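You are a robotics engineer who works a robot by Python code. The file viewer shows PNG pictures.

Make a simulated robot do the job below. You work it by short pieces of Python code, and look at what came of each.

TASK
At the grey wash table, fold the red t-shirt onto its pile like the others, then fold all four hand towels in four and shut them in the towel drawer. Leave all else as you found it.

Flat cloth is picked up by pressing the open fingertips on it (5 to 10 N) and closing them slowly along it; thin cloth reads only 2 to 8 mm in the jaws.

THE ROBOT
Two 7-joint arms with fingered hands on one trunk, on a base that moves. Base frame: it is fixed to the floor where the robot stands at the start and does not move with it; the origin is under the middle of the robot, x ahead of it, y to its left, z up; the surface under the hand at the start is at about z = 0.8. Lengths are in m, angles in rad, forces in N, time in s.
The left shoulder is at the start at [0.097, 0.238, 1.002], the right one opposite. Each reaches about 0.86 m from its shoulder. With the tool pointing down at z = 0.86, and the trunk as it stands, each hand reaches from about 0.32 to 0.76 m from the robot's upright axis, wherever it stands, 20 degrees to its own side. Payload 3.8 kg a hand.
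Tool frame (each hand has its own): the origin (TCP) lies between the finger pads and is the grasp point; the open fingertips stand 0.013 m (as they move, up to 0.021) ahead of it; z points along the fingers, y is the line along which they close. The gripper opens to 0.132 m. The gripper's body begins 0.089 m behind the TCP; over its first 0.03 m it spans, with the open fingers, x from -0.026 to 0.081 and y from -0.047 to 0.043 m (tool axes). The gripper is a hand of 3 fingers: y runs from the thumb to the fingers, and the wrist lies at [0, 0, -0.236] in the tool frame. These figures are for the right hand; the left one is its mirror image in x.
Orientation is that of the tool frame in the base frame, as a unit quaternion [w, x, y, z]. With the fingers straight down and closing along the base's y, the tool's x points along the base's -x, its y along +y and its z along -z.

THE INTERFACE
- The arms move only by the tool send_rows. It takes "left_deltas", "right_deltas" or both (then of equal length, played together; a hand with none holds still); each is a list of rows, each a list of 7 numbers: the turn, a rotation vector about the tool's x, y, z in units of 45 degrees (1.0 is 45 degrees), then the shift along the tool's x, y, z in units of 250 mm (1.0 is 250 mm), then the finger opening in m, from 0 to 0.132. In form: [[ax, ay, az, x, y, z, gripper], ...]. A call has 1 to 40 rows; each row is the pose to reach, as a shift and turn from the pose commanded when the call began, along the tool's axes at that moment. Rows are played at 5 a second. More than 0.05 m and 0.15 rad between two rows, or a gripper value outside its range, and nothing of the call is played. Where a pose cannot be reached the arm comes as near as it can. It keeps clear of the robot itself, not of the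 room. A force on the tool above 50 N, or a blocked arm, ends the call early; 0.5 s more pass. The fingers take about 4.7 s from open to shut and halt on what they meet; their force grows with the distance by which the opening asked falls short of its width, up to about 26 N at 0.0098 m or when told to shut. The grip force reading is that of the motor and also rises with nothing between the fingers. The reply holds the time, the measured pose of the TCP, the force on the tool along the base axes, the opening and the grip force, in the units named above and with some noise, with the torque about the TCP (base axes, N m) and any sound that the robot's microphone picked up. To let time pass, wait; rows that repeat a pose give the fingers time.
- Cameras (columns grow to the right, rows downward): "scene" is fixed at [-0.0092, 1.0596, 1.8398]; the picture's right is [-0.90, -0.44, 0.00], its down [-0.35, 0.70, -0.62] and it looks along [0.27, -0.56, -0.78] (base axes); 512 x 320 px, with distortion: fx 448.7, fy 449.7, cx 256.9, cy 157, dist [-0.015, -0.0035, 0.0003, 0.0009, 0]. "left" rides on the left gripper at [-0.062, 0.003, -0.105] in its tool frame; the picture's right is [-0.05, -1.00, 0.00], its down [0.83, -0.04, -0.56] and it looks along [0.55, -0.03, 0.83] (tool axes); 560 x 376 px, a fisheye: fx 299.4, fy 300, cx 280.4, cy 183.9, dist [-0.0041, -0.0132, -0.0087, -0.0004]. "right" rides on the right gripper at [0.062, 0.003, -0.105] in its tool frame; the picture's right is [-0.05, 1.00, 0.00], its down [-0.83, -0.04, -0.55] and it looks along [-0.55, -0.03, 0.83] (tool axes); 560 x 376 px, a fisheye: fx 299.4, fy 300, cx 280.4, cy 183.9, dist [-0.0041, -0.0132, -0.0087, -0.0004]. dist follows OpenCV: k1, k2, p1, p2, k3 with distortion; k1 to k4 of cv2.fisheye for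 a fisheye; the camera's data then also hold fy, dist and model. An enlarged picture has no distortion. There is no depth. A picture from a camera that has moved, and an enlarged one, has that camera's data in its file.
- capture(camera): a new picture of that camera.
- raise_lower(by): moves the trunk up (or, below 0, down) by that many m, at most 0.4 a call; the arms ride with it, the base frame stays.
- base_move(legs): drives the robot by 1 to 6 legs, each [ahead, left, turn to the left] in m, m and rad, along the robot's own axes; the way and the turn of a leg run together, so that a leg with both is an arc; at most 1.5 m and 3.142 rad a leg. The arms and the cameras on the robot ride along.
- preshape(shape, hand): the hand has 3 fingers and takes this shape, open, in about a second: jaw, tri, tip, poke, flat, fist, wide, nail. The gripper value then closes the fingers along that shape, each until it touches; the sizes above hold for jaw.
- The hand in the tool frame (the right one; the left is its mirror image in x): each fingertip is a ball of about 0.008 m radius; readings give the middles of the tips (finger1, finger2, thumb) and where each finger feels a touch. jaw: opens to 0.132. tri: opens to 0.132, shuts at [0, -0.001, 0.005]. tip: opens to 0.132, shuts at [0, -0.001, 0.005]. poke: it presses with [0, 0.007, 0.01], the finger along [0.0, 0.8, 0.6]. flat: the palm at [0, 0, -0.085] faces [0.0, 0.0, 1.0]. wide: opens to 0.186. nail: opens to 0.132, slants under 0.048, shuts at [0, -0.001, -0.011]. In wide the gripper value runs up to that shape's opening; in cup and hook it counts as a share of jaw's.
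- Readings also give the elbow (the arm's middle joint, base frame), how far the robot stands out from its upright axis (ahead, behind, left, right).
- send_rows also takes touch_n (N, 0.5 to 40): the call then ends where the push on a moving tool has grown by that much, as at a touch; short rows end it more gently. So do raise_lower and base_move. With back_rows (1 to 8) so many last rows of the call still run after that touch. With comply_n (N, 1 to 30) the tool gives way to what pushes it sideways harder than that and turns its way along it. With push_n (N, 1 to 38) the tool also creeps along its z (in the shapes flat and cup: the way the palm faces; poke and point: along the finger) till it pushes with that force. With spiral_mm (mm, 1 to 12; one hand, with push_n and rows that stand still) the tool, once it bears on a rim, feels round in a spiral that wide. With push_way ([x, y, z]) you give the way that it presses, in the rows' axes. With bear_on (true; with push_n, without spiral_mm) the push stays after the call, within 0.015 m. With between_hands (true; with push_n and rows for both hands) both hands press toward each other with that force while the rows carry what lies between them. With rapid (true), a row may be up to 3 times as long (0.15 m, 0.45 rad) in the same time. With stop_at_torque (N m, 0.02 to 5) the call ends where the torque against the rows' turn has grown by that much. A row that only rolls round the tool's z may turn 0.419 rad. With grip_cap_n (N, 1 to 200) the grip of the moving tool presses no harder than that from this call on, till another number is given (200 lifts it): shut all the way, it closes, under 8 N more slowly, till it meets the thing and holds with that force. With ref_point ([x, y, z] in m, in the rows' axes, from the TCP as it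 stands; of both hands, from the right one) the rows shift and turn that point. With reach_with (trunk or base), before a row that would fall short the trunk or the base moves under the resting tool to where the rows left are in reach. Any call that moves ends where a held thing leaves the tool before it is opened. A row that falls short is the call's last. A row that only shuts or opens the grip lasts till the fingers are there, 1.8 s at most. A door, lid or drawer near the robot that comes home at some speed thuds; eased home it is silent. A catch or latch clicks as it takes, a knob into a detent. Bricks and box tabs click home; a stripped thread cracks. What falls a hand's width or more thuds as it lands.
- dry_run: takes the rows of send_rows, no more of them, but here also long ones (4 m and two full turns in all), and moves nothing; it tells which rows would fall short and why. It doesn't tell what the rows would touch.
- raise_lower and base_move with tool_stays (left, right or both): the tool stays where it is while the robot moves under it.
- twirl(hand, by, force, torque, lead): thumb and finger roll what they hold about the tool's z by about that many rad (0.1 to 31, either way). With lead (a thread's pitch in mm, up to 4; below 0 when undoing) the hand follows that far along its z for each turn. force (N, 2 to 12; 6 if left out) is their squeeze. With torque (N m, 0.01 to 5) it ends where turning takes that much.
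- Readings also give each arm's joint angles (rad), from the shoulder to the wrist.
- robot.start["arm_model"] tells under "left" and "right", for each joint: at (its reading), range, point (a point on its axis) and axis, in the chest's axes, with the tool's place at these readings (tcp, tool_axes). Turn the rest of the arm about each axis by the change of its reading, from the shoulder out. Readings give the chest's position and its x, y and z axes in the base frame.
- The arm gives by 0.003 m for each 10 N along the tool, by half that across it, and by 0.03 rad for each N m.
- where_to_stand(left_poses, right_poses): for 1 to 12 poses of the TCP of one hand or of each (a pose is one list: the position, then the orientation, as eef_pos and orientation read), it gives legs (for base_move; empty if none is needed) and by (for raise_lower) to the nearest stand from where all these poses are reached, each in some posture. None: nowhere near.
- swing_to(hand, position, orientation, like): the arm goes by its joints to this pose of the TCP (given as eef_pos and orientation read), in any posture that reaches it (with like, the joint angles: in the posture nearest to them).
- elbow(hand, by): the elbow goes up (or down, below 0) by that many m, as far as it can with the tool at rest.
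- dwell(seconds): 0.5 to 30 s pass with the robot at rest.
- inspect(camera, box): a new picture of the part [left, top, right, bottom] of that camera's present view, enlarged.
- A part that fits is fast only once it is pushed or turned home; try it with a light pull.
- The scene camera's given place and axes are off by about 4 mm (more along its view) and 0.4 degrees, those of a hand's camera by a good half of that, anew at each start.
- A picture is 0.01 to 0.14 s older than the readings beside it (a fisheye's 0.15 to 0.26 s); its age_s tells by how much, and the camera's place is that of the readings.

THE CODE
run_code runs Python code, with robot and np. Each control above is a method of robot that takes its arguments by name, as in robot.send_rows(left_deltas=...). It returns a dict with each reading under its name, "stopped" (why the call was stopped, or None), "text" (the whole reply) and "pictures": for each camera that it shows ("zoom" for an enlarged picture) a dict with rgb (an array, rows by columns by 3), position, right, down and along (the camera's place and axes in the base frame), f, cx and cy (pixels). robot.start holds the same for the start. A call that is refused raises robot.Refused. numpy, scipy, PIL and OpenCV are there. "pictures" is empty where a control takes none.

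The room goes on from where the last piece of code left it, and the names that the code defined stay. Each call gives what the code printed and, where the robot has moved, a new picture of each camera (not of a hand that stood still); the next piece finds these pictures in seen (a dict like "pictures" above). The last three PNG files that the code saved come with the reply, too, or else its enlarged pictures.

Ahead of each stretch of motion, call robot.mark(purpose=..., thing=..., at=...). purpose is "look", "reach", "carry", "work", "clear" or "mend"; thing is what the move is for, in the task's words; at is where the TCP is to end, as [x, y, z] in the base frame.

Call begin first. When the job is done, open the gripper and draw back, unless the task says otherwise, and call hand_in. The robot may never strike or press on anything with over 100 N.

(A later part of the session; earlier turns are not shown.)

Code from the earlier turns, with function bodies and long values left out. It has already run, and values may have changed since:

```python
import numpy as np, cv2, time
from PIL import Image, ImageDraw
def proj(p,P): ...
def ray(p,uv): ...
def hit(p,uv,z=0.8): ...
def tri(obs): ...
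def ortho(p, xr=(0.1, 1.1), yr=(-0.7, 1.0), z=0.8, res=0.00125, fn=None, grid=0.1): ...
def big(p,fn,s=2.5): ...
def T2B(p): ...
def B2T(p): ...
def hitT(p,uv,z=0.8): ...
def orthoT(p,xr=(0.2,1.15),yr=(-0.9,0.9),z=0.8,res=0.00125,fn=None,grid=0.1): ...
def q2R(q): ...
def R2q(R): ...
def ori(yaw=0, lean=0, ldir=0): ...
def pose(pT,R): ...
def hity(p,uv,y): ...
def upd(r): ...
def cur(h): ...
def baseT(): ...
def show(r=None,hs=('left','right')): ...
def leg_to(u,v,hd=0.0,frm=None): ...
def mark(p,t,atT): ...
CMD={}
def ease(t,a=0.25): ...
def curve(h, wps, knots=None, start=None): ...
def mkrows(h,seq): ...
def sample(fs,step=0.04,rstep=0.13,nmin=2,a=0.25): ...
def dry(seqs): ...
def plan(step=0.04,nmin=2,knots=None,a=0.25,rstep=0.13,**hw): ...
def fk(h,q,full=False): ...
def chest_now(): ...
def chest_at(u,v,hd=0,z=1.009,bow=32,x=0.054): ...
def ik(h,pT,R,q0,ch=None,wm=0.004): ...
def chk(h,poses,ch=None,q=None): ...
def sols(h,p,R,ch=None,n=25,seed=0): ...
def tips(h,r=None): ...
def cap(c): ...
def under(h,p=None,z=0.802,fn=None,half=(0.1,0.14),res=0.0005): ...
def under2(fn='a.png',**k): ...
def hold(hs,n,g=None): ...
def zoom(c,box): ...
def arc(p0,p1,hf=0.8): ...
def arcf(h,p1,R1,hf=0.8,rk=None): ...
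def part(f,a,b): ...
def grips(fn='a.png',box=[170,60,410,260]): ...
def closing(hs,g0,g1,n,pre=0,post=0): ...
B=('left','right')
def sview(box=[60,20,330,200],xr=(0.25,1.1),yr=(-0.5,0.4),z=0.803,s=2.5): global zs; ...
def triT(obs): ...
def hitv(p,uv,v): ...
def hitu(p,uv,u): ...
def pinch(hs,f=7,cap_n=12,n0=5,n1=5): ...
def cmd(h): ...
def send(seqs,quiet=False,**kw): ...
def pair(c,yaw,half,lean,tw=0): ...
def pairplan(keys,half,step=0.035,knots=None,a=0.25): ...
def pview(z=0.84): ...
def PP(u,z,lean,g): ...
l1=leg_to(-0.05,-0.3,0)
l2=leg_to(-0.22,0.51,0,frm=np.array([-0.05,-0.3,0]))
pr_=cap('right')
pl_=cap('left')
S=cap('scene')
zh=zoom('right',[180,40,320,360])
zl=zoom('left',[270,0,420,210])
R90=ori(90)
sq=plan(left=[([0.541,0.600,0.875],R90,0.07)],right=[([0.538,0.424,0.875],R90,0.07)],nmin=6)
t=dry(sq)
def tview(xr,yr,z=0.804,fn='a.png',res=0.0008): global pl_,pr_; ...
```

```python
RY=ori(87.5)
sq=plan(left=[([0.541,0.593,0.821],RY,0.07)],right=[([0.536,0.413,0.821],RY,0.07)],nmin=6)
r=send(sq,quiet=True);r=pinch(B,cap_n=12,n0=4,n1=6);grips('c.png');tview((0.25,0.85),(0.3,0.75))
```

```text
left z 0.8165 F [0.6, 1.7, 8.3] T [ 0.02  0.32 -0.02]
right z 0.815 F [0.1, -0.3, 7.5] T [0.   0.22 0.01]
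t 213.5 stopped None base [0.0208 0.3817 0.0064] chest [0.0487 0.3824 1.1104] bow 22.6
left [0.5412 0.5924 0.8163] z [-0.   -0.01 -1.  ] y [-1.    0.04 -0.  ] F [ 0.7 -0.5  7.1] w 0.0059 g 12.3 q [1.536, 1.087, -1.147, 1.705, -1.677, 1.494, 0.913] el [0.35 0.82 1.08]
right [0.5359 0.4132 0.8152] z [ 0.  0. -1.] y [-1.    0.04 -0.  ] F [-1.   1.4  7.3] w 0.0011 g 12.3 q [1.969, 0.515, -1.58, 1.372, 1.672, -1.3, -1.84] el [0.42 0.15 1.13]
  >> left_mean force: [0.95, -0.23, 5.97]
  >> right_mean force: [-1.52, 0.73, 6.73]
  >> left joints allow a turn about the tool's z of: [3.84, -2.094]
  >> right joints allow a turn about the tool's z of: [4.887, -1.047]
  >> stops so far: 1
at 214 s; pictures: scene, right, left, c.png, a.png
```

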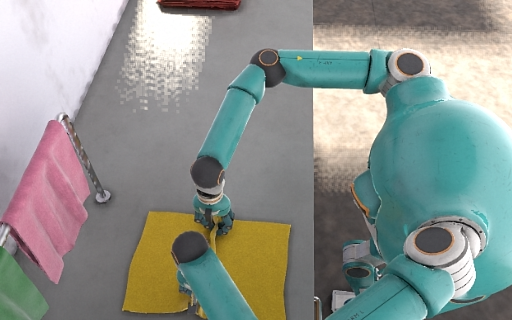

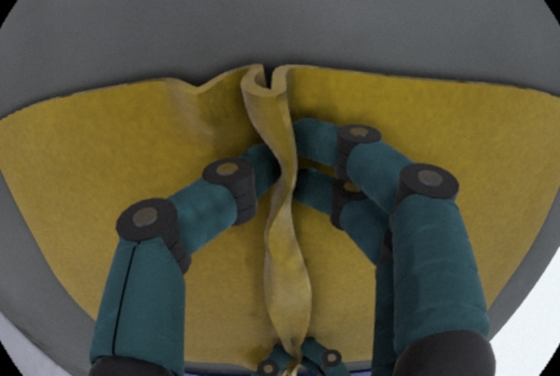

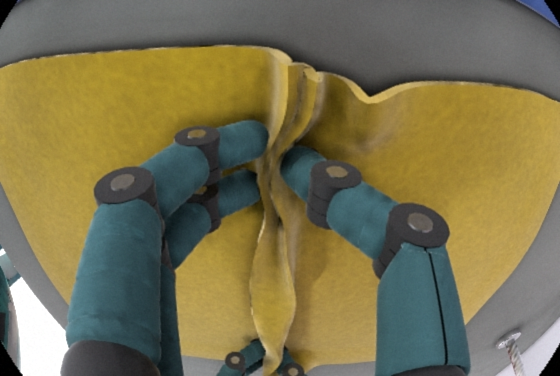

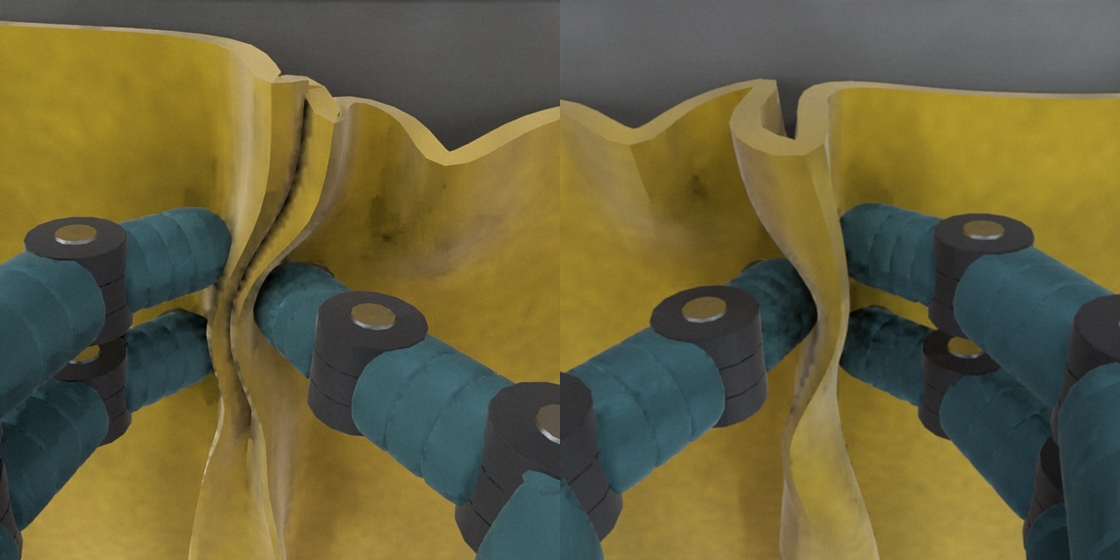

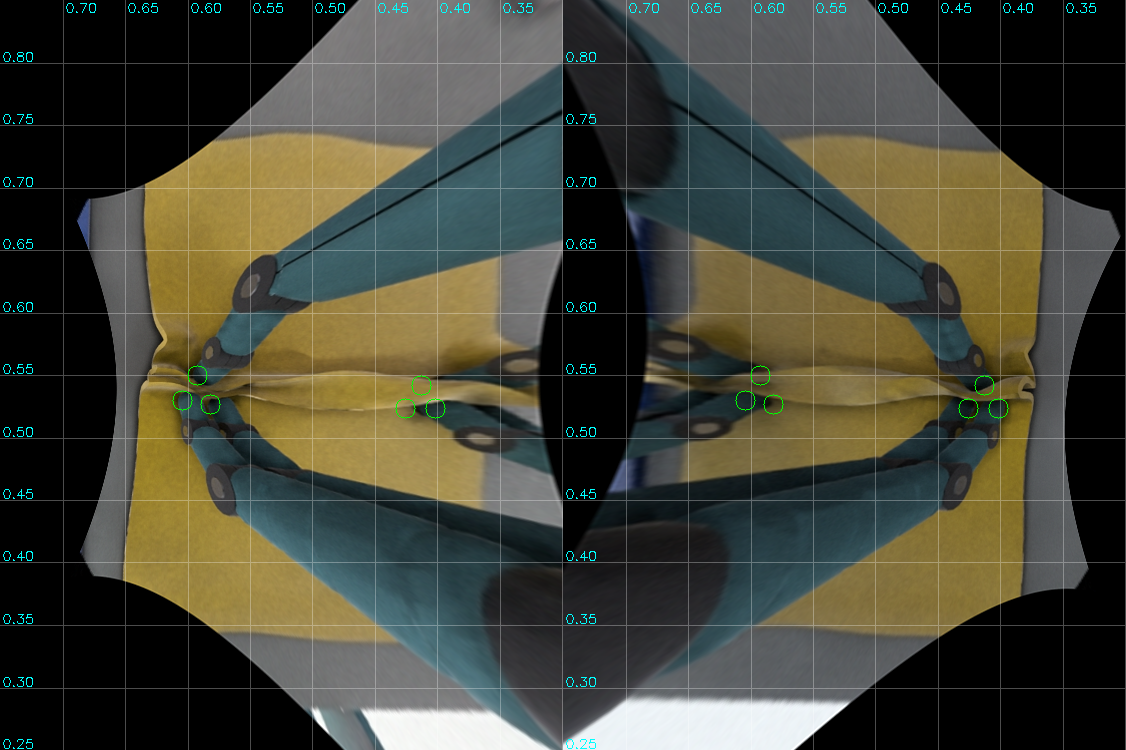

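```python
mark('work','yellow hand towel',[0.348,0.53,1.03])
sq=pairplan([([0.5385,0.503,0.816],87.5,0),([0.535,0.503,0.95],87.5,0),([0.50,0.51,1.025],62,0),([0.438,0.53,1.03],0,0)],0.090,step=0.035)
t=dry(sq);print(len(sq['left']),t)
if 'every row' in t:
    r=send(sq);big(zoom('scene',[150,150,320,320]),'a.png',2.5)
```

```text
28 every row is in reach
t 219.5 stopped None base [0.0208 0.3817 0.0064] chest [0.05   0.3826 1.1098] bow 22.7
left [0.5276 0.5294 1.0254] z [ 0.    0.01 -1.  ] y [0.01 1.   0.01] F [-0.4  0.3 -0.6] w 0.0051 g 12.3 q [2.002, 1.044, -1.138, 1.66, -1.353, 1.794, -0.473] el [0.37 0.77 1.19]
right [0.3496 0.5314 1.0269] z [-0.   -0.01 -1.  ] y [ 0.    1.   -0.01] F [ 0.5  0.4 -0.3] w 0.0007 g 12.3 q [2.573, 0.377, -1.518, 1.576, 2.173, -1.384, 0.091] el [0.35 0.24 1.3 ]
  >> left joints allow a turn about the tool's z of: [2.443, -3.491]
  >> right joints allow a turn about the tool's z of: [3.142, -3.142]
  >> stops so far: 1
at 220 s; pictures: scene, right, left, a.png
```

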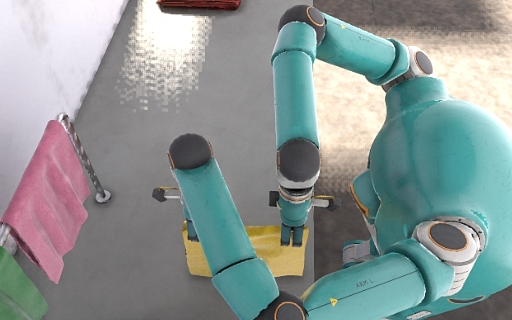

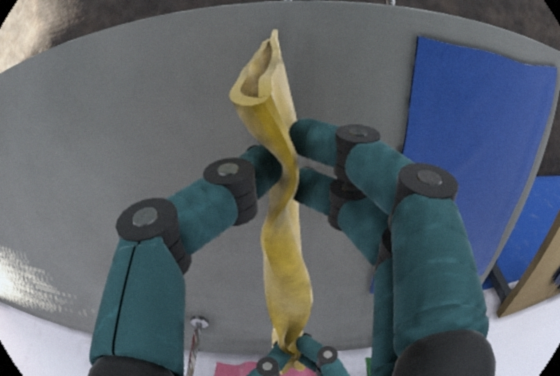

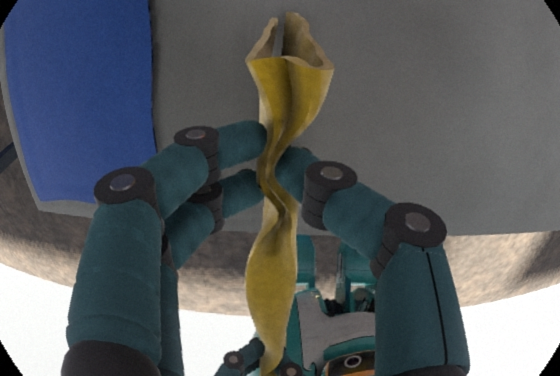

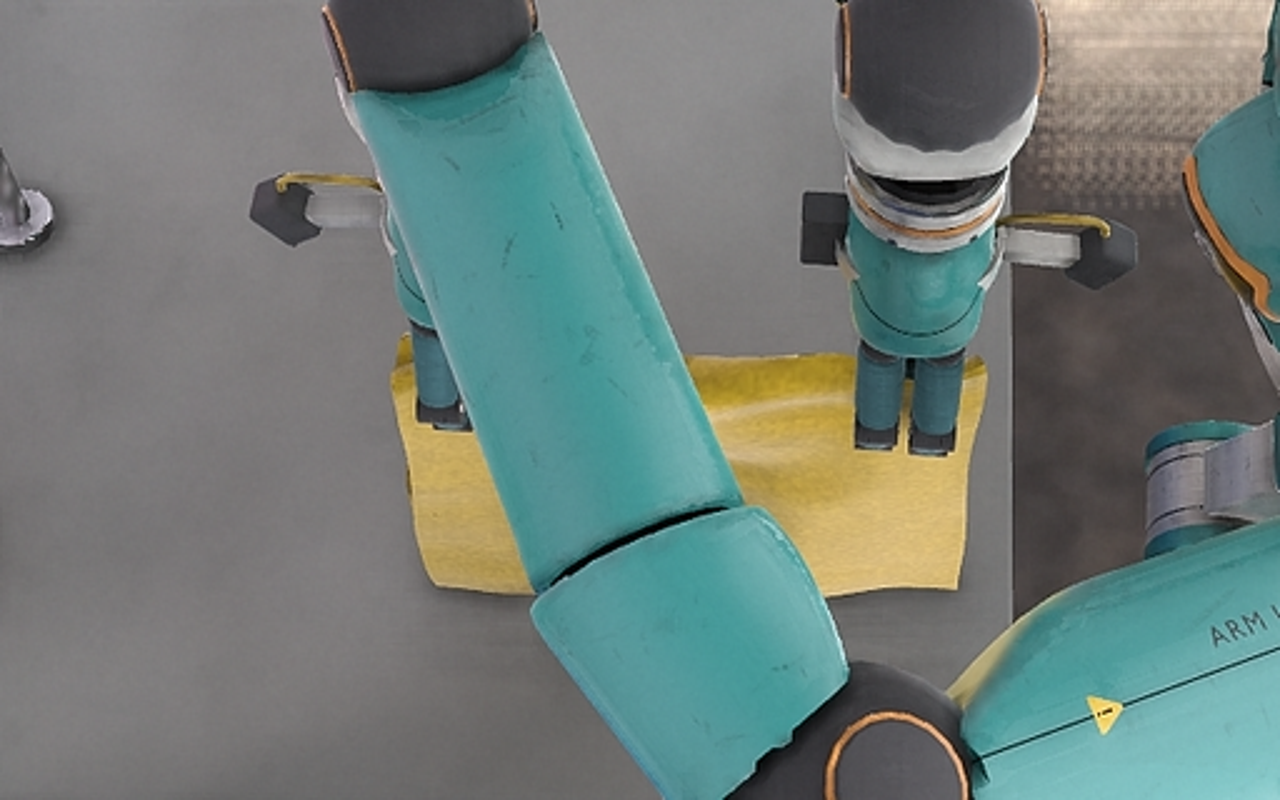

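```python
mark('work','yellow hand towel',[0.348,0.275,0.83])
sq=pairplan([([0.438,0.53,1.027],0,0),([0.438,0.488,1.003],0,-4),([0.438,0.42,0.95],0,-12),([0.438,0.275,0.829],0,-28)],0.090,step=0.03,a=0.18)
t=dry(sq);print(len(sq['left']),t)
if 'every row' in t:
    r=send(sq);big(zoom('scene',[170,130,320,290]),'a.png',2.5);tview((0.25,0.65),(0.15,0.65),fn='b.png')
```

```text
14 left hand would fall short: row 13, 14 (row 13: the arm is stretched; short by 0.005 m and 0.0 rad; no clear posture reaches the last pose from here; it does with the base 0.1 m ahead and 0.0 to the left; it does with the tool turned by [-0.227, -0.436, -0.175] rad about the base axes; with reach_with the robot looks for a place from which the rows are in reach)
at 220 s; pictures: scene
```

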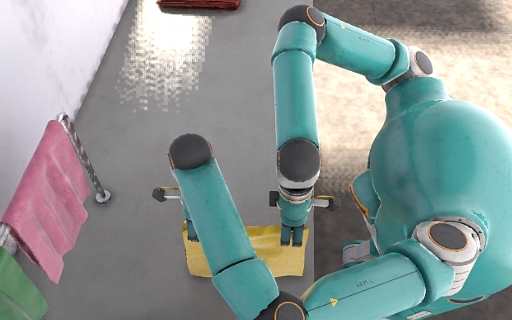

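```python
sq=pairplan([([0.438,0.53,1.027],0,0),([0.438,0.488,1.003],0,-4),([0.438,0.42,0.95],0,-9),([0.438,0.277,0.828],0,-16)],0.090,step=0.03,a=0.18)
t=dry(sq);print(len(sq['left']),t)
if 'every row' in t:
    r=send(sq);big(zoom('scene',[170,130,320,290]),'a.png',2.5);tview((0.25,0.65),(0.15,0.65),fn='b.png')
```

```text
14 every row is in reach
t 223.1 stopped None base [0.0208 0.3817 0.0064] chest [0.0502 0.3825 1.1093] bow 22.7
left [0.528  0.2764 0.8285] z [ 0.    0.27 -0.96] y [-0.    0.96  0.27] F [-1.1  0.5 -0.3] w 0.0053 g 11.9 q [2.019, 0.037, -1.494, 0.791, -1.571, 1.656, -0.396] el [0.38 0.47 1.1 ]
right [0.3475 0.2772 0.8269] z [ 0.    0.28 -0.96] y [0.   0.96 0.28] F [0.7 0.8 0.1] w 0.0009 g 12.4 q [2.1, 1.213, -1.934, 2.45, 1.374, -0.791, 0.117] el [ 0.34 -0.05  1.2 ]
  >> left joints allow a turn about the tool's z of: [2.443, -3.316]
  >> right joints allow a turn about the tool's z of: [2.967, -3.316]
  >> stops so far: 1
at 223 s; pictures: scene, right, left, a.png, b.png
```

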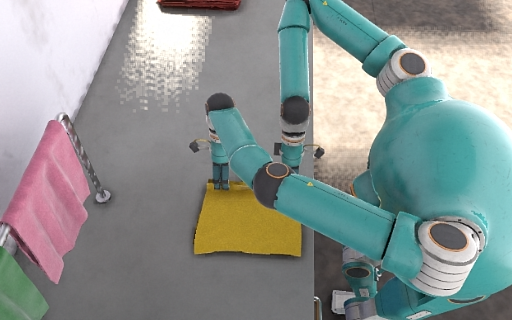

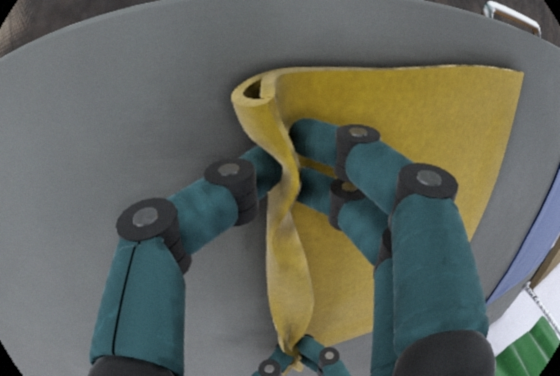

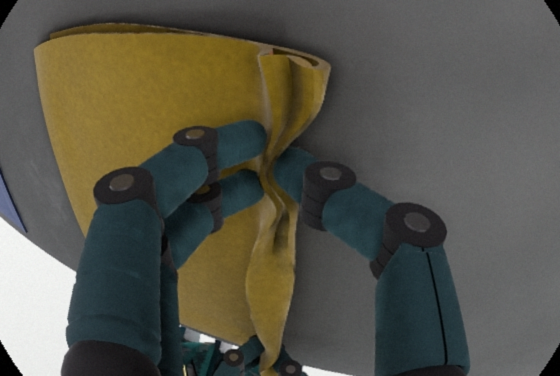

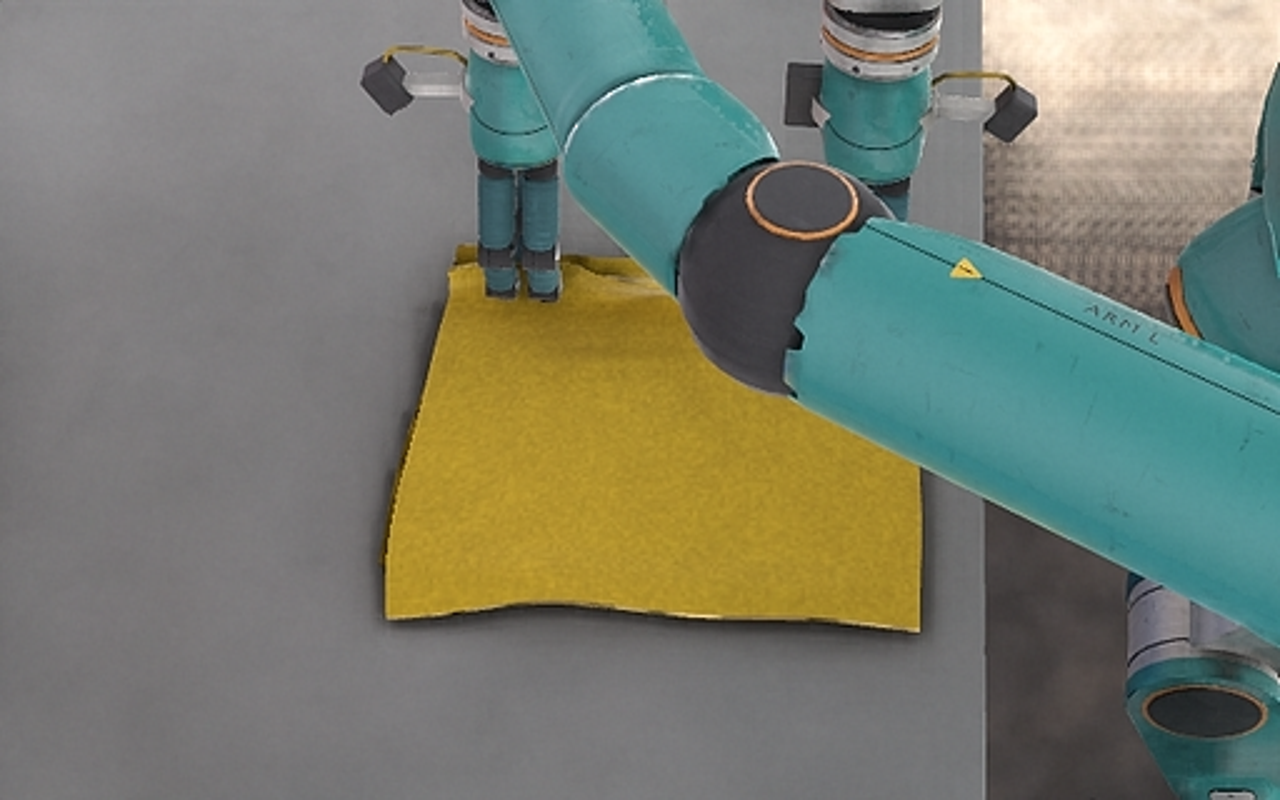

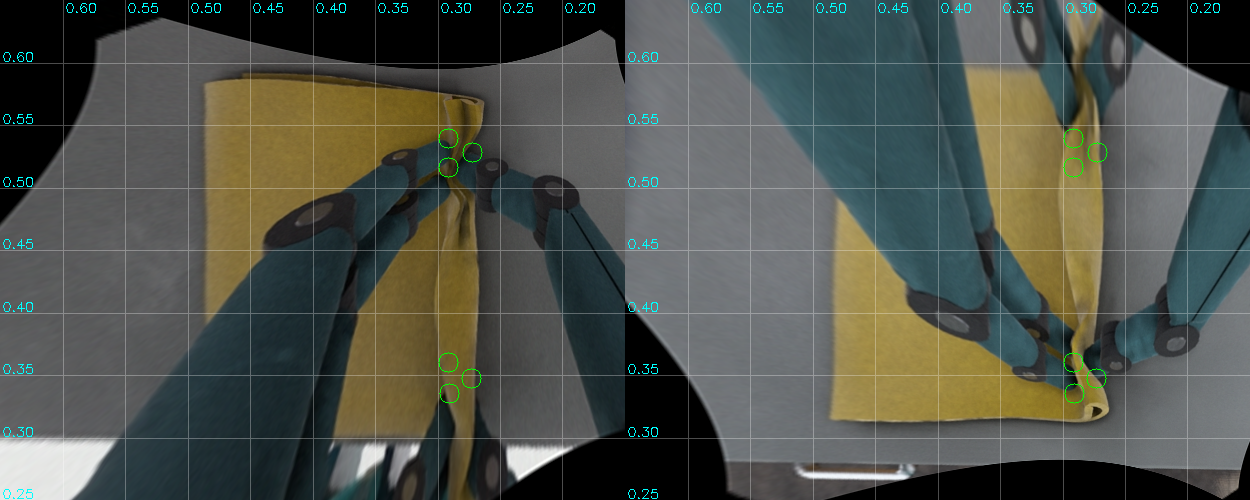

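```python
a=zoom('left',[20,10,130,80]);b=zoom('right',[440,40,540,130])
Image.fromarray(np.hstack([a['rgb'],b['rgb']])).resize((1680,840),Image.BICUBIC).save('a.png')
big(zoom('scene',[185,225,310,265]),'b.png',3)
big(zoom('scene',[185,225,240,265]),'c.png',2.5)
```

```text
at 223 s; pictures: a.png, b.png, c.png
```

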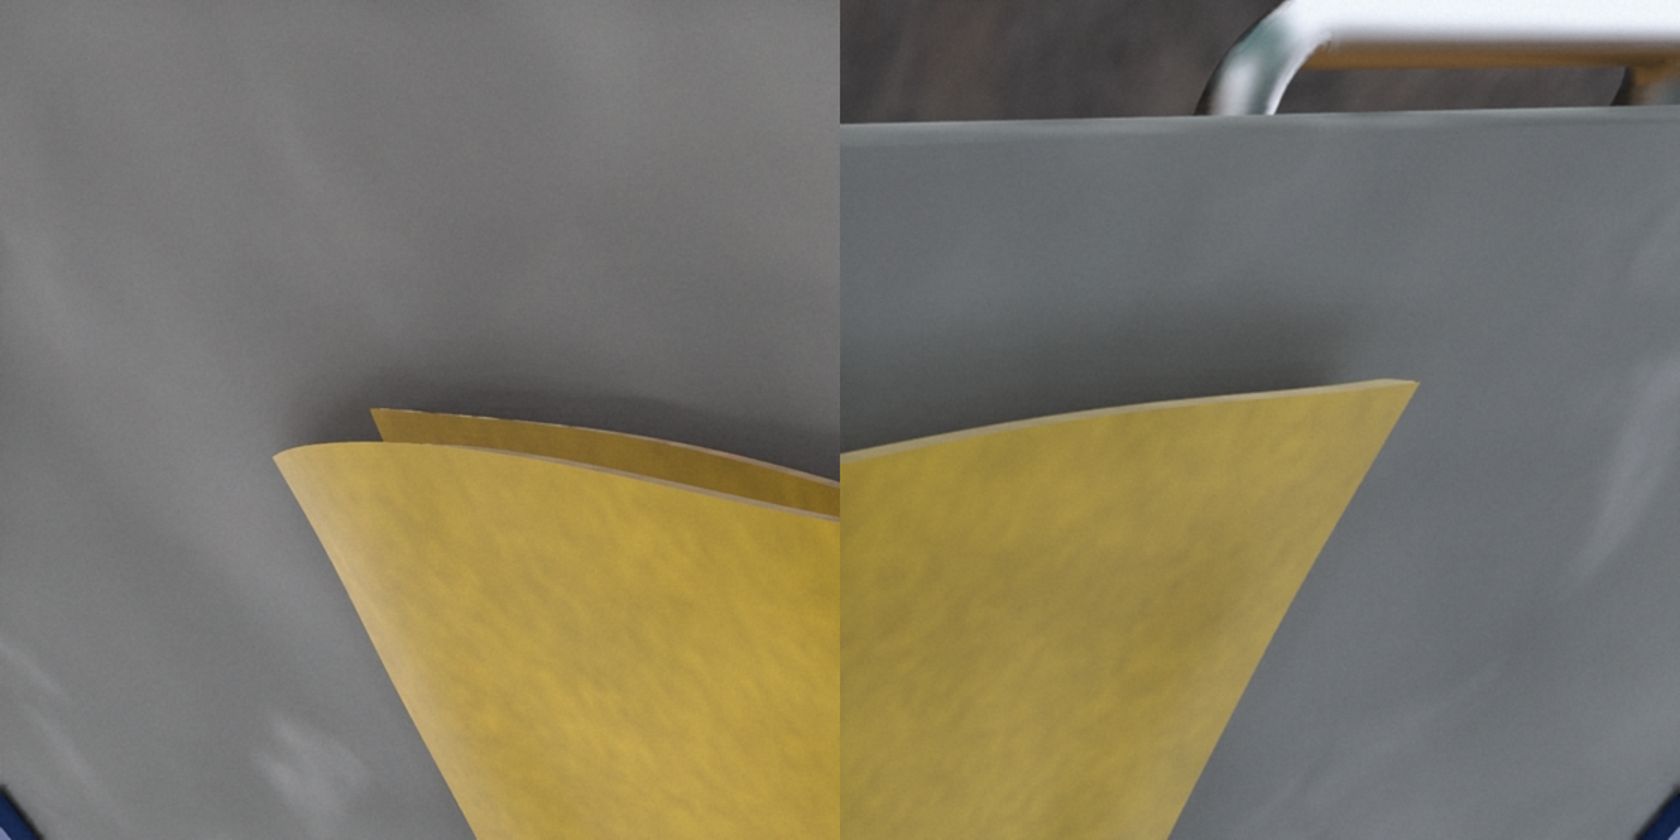

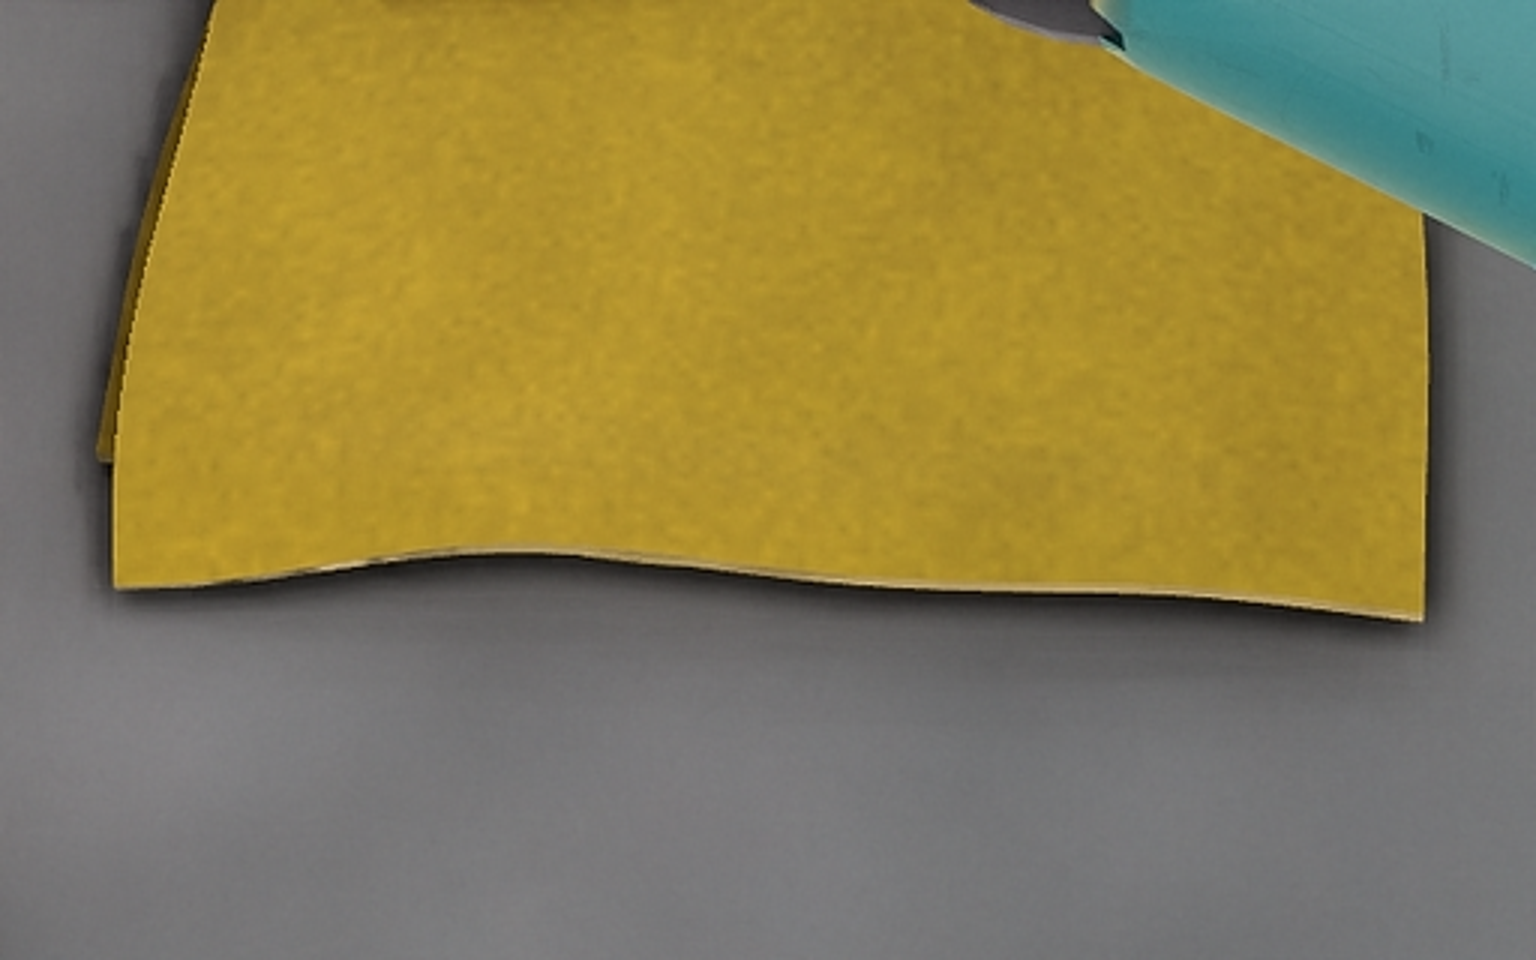

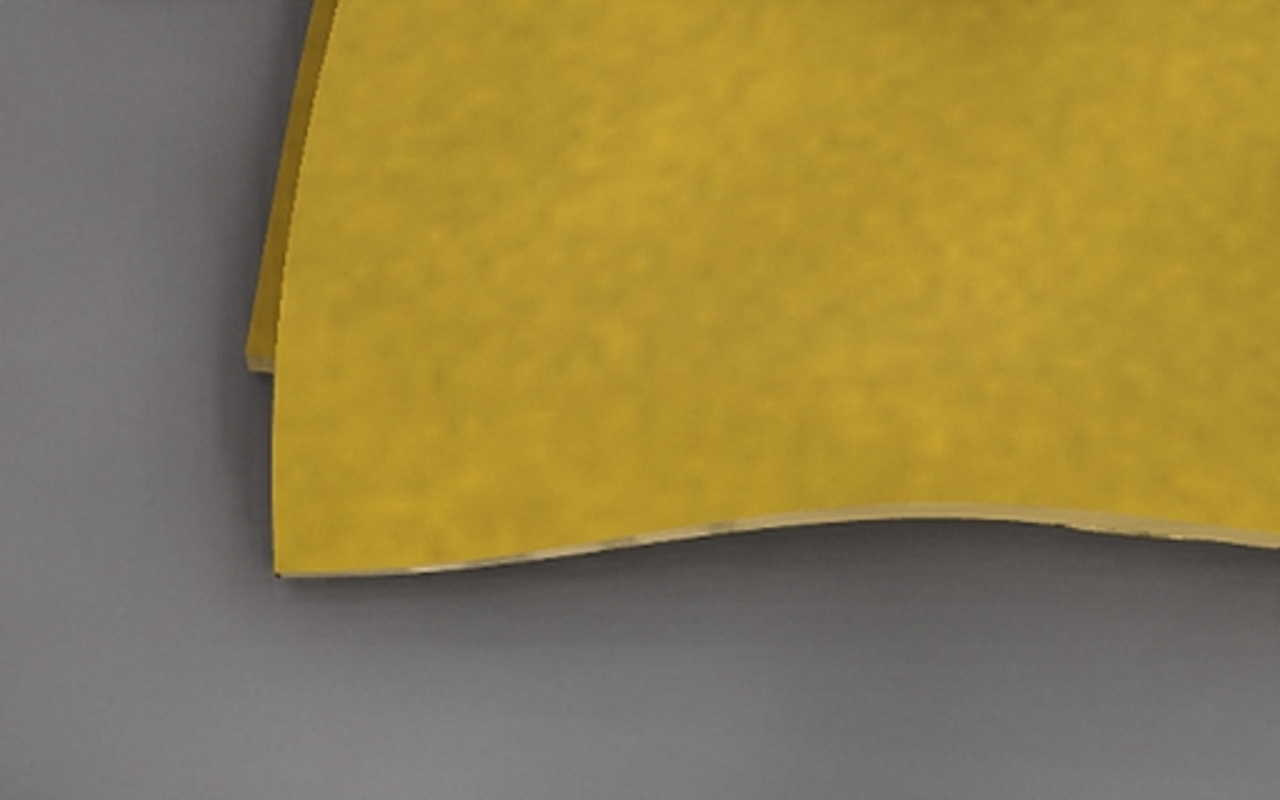

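```python
mark('mend','yellow hand towel',[0.348,0.42,0.83])
r=upd(robot.base_move(legs=[leg_to(0.02,0.30,0)]));CMD.clear()
c0=(cur('left')[0]+cur('right')[0])/2;print(c0)
sq=pairplan([(c0,0,-16),([0.436,0.20,0.95],0,-8),([0.436,0.175,1.028],0,0)],0.090,step=0.035)
t=dry(sq);print(len(sq['left']),t)
if 'every row' in t:
    r=send(sq)
    a=zoom('left',[220,0,380,130]);b=zoom('right',[200,0,360,130]);Image.fromarray(np.hstack([a['rgb'],b['rgb']])).save('a.png')
    big(zoom('scene',[170,80,320,220]),'b.png',2.5)
```

```text
[0.4356 0.1945 0.8279]
9 every row is in reach
t 226.9 stopped None base [ 0.0212  0.3024 -0.0056] chest [0.0487 0.3022 1.1091] bow 22.7
left [0.5257 0.1746 1.0283] z [ 0.  0. -1.] y [0. 1. 0.] F [-1.2  0.4 -0.5] w 0.0053 g 12.2 q [2.257, 0.269, -1.236, 0.951, -1.393, 1.749, -0.372] el [0.39 0.44 1.21]
right [0.3459 0.1752 1.0279] z [ 0.  0. -1.] y [0. 1. 0.] F [ 1.1  0.1 -0.2] w 0.0007 g 12.4 q [2.595, 1.262, -1.686, 2.304, 2.154, -1.358, -0.12] el [ 0.29 -0.11  1.31]
  >> left joints allow a turn about the tool's z of: [2.618, -3.491]
  >> right joints allow a turn about the tool's z of: [3.316, -2.967]
  >> stops so far: 1
at 228 s; pictures: scene, right, left, a.png, b.png
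```

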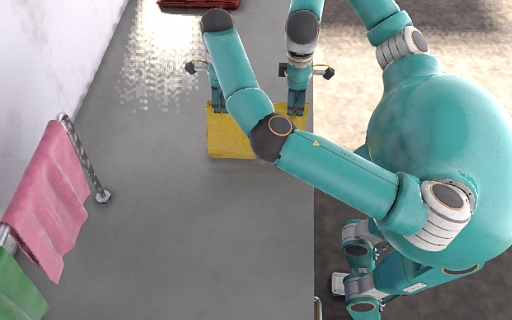

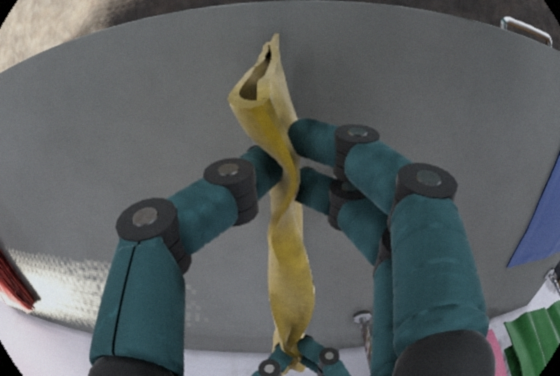

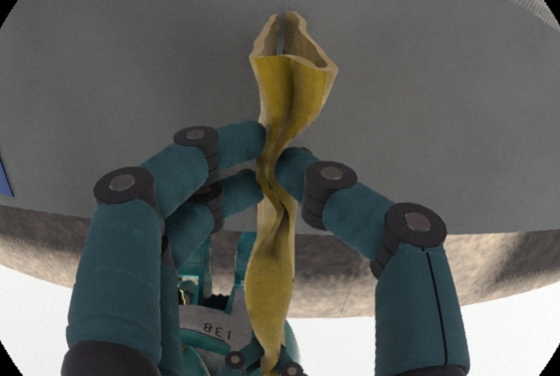

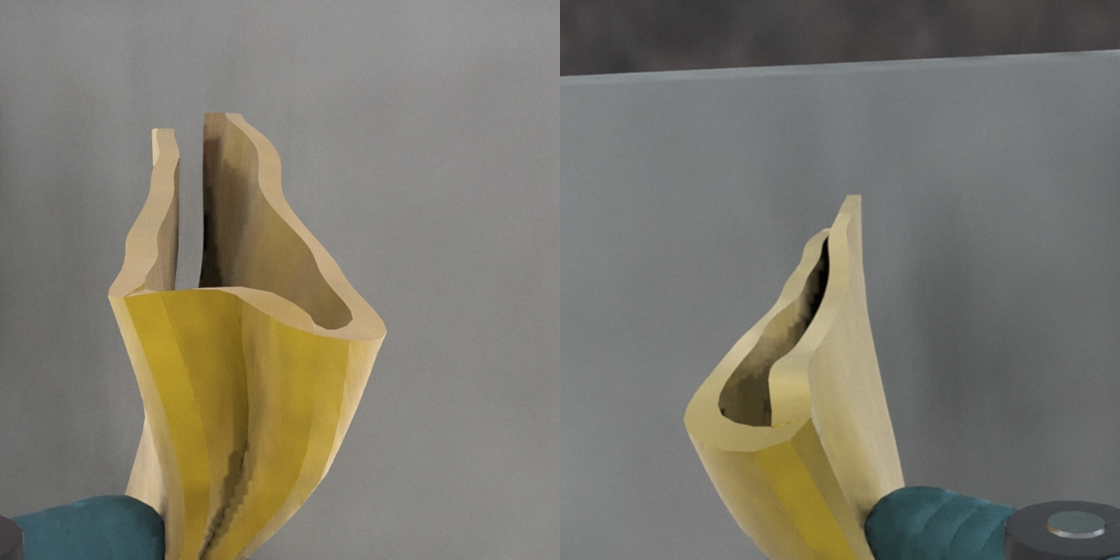

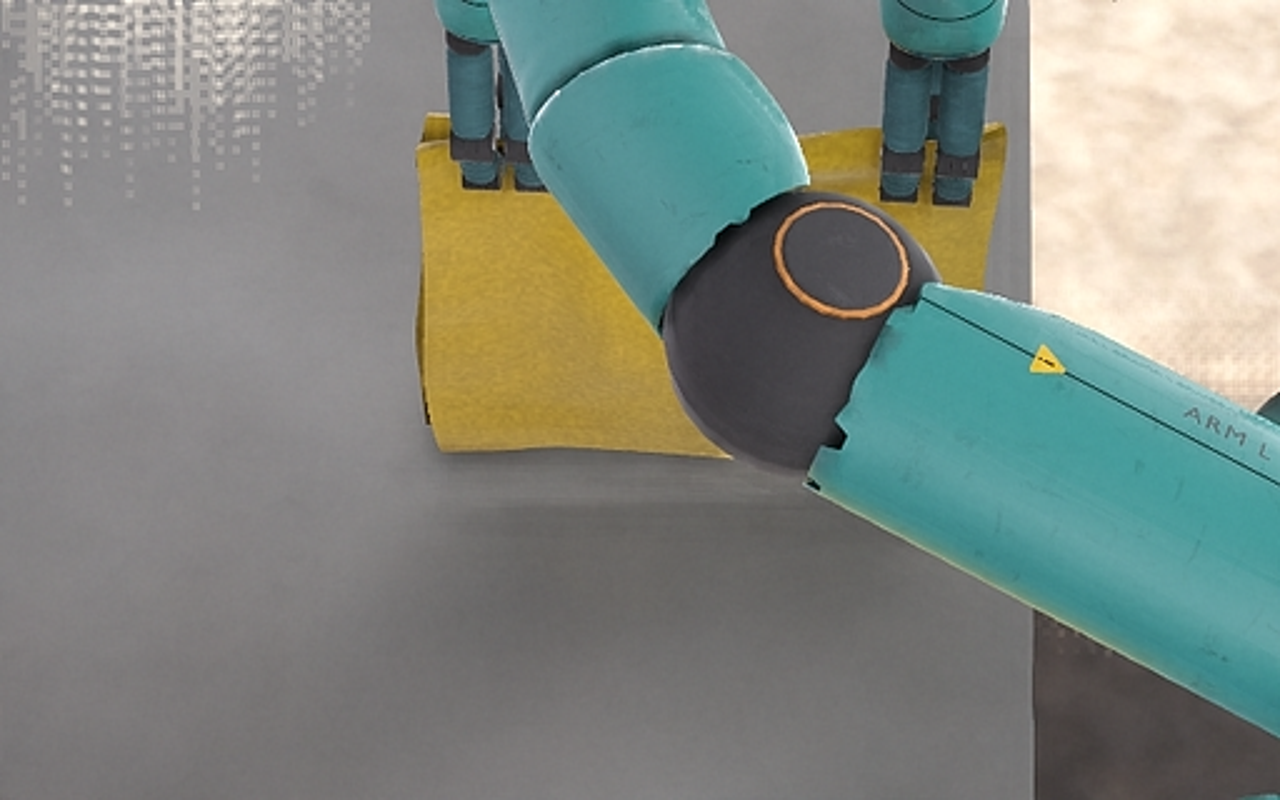

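```python
sq=pairplan([([0.436,0.175,1.028],0,0),([0.436,0.217,1.003],0,4),([0.436,0.285,0.95],0,12),([0.436,0.425,0.829],0,28)],0.090,step=0.03,a=0.18)
t=dry(sq);print(len(sq['left']),t)
if 'every row' in t:
    r=send(sq);big(zoom('scene',[170,130,320,290]),'a.png',2.5);tview((0.25,0.65),(0.1,0.6),fn='b.png')
```

```text
14 every row is in reach
t 233.2 stopped None base [ 0.0212  0.3024 -0.0056] chest [0.0483 0.3024 1.1102] bow 22.6
left [0.5261 0.4253 0.8298] z [ 0.   -0.47 -0.88] y [-0.    0.88 -0.47] F [-0.9  0.  -0.2] w 0.0054 g 12.1 q [1.435, 1.145, -1.082, 1.772, -1.408, 1.108, -0.712] el [0.33 0.76 1.07]
right [0.3454 0.425  0.8295] z [-0.   -0.47 -0.88] y [-0.    0.88 -0.47] F [ 1.  -0.2  0.6] w 0.0006 g 11.5 q [2.36, -0.103, -1.848, 1.246, 2.1, -1.513, 0.058] el [0.34 0.27 1.18]
  >> left joints allow a turn about the tool's z of: [2.269, -3.84]
  >> right joints allow a turn about the tool's z of: [3.316, -3.142]
  >> stops so far: 1
at 233 s; pictures: scene, right, left, a.png, b.png
```

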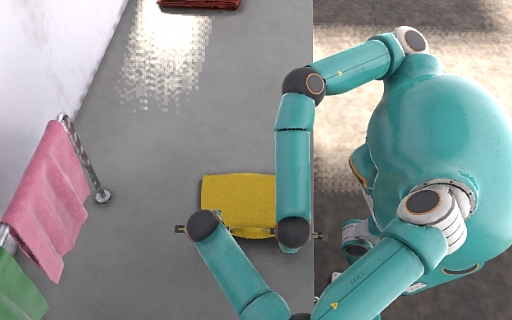

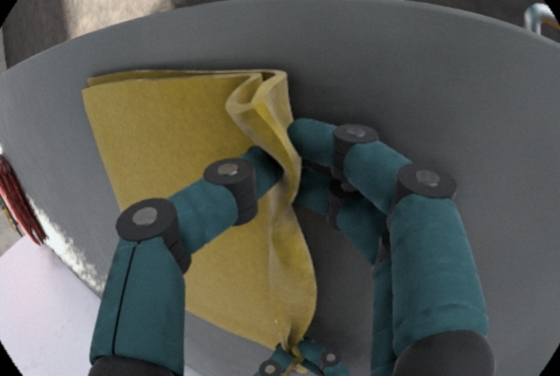

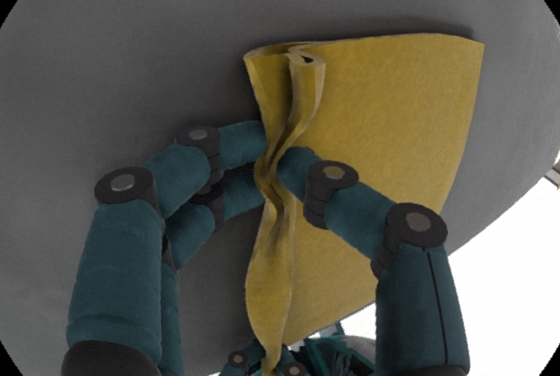

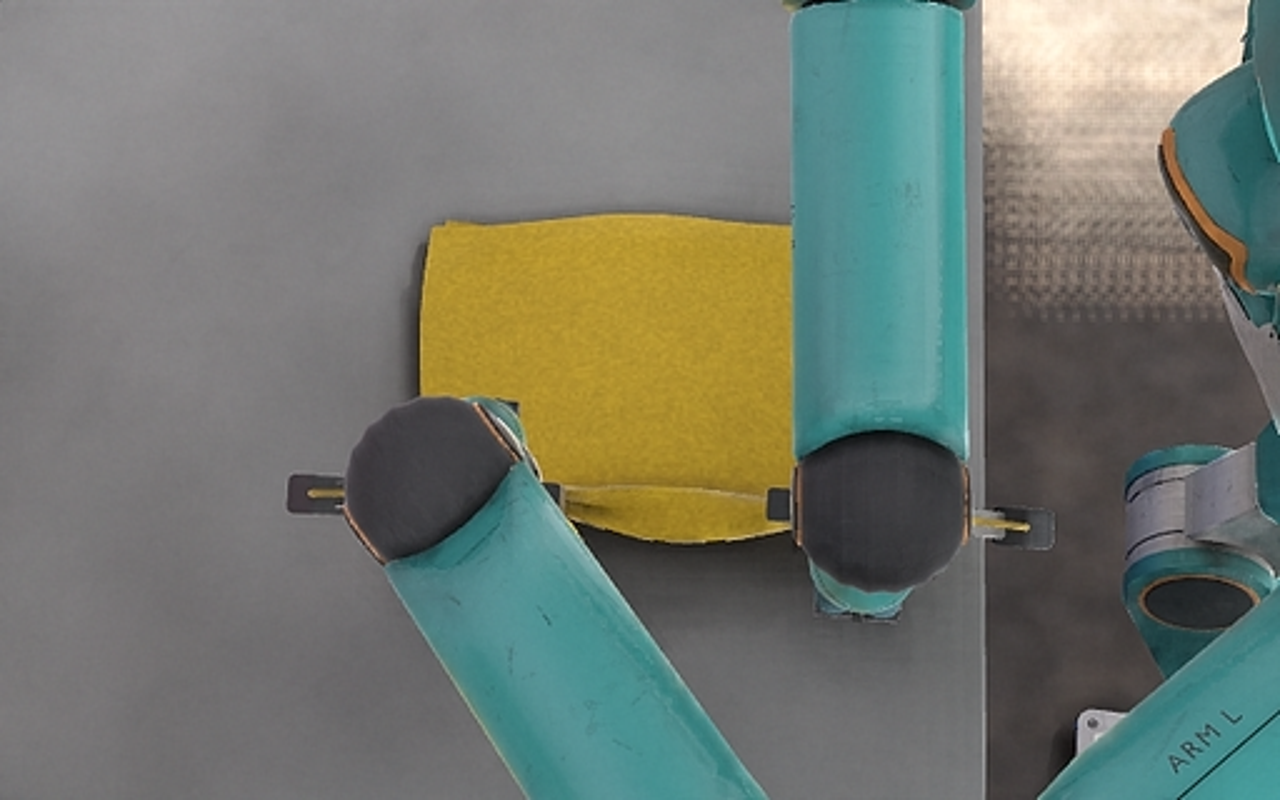

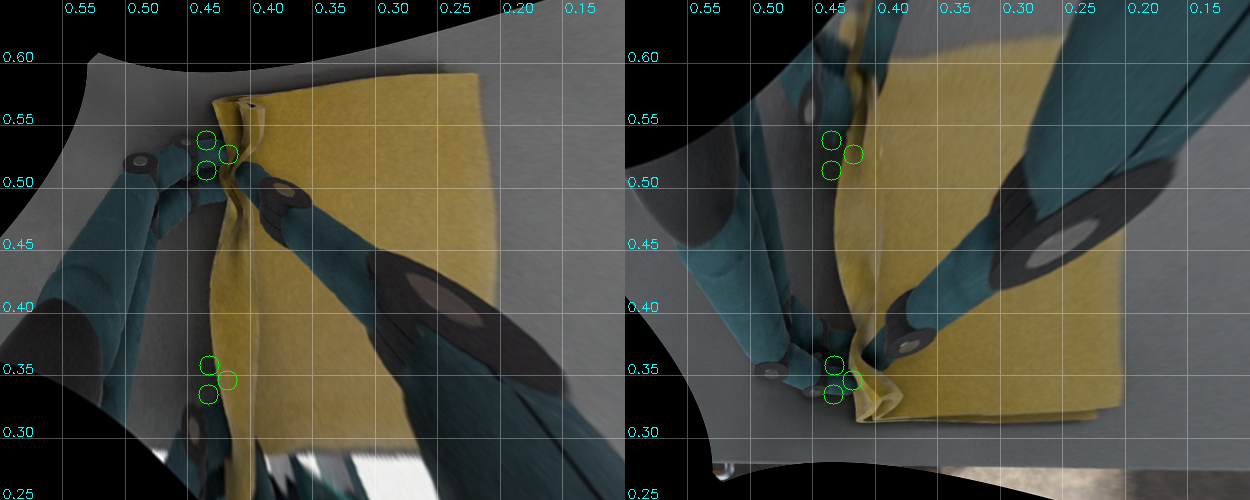

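```python
def release(c,yaw,half,lean,sgn,dz=0.0,nxt=None,g2=0.07):
    # sgn=+1: the fold points away from the thumb side; hands slide out past the fold and rise
    c=np.array(c,float);d=sgn*np.array([np.cos(np.radians(yaw+90)),np.sin(np.radians(yaw+90)),0])
    K=[(c+0.003*d+[0,0,dz],lean*0.9,0.033),(c+0.06*d+[0,0,dz],lean*0.45,0.038),(c+0.075*d+[0,0,0.05],lean*0.2,0.055)]
    W={h:[pair(k[0],yaw,half,k[1])[i][:2]+(k[2],) for k in K] for i,h in enumerate(B)}
    kn=[0.36,0.72,1]
    if nxt:
        for h in B: W[h]+=nxt[h]
        n=len(nxt['left']);kn=[0.2,0.4,0.52]+list(np.linspace(0.52,1,n+1)[1:])
    return plan(knots=kn,nmin=18,a=0.1,step=0.04,rstep=0.14,**W)
mark('clear','yellow hand towel',[0.50,0.25,0.92])
mid=pair([0.49,0.42,0.915],45,0.09,0);end=pair([0.53,0.325,0.915],88,0.09,0)
sq=release([0.436,0.425,0.829],0,0.09,28,1,nxt={h:[mid[i][:2]+(0.065,),end[i][:2]+(0.07,)] for i,h in enumerate(B)})
t=dry(sq);print(len(sq['left']),t)
if 'every row' in t:
    r=send(sq);big(zoom('scene',[170,130,320,290]),'a.png',2.5);tview((0.25,0.65),(0.1,0.6),z=0.808,fn='b.png')
```

```text
27 every row is in reach
t 239.0 stopped None base [ 0.0212  0.3024 -0.0056] chest [0.0483 0.3025 1.1102] bow 22.6
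left [0.533  0.4148 0.9153] z [-0.    0.01 -1.  ] y [-1.    0.04  0.  ] F [ 0.1  0.4 -0.2] w 0.0694 g 0.1 q [1.85, 0.942, -1.229, 1.688, -1.504, 1.611, 1.122] el [0.39 0.67 1.14]
right [0.5267 0.2354 0.9151] z [-0.  0. -1.] y [-1.    0.03  0.  ] F [-0.1  0.1  0.1] w 0.0688 g 0.0 q [2.145, 0.86, -1.62, 1.644, 1.847, -1.353, -1.925] el [ 0.39 -0.03  1.21]
  >> left joints allow a turn about the tool's z of: [4.014, -1.92]
  >> right joints allow a turn about the tool's z of: [5.411, -1.047]
  >> stops so far: 1
at 239 s; pictures: scene, right, left, a.png, b.png
```

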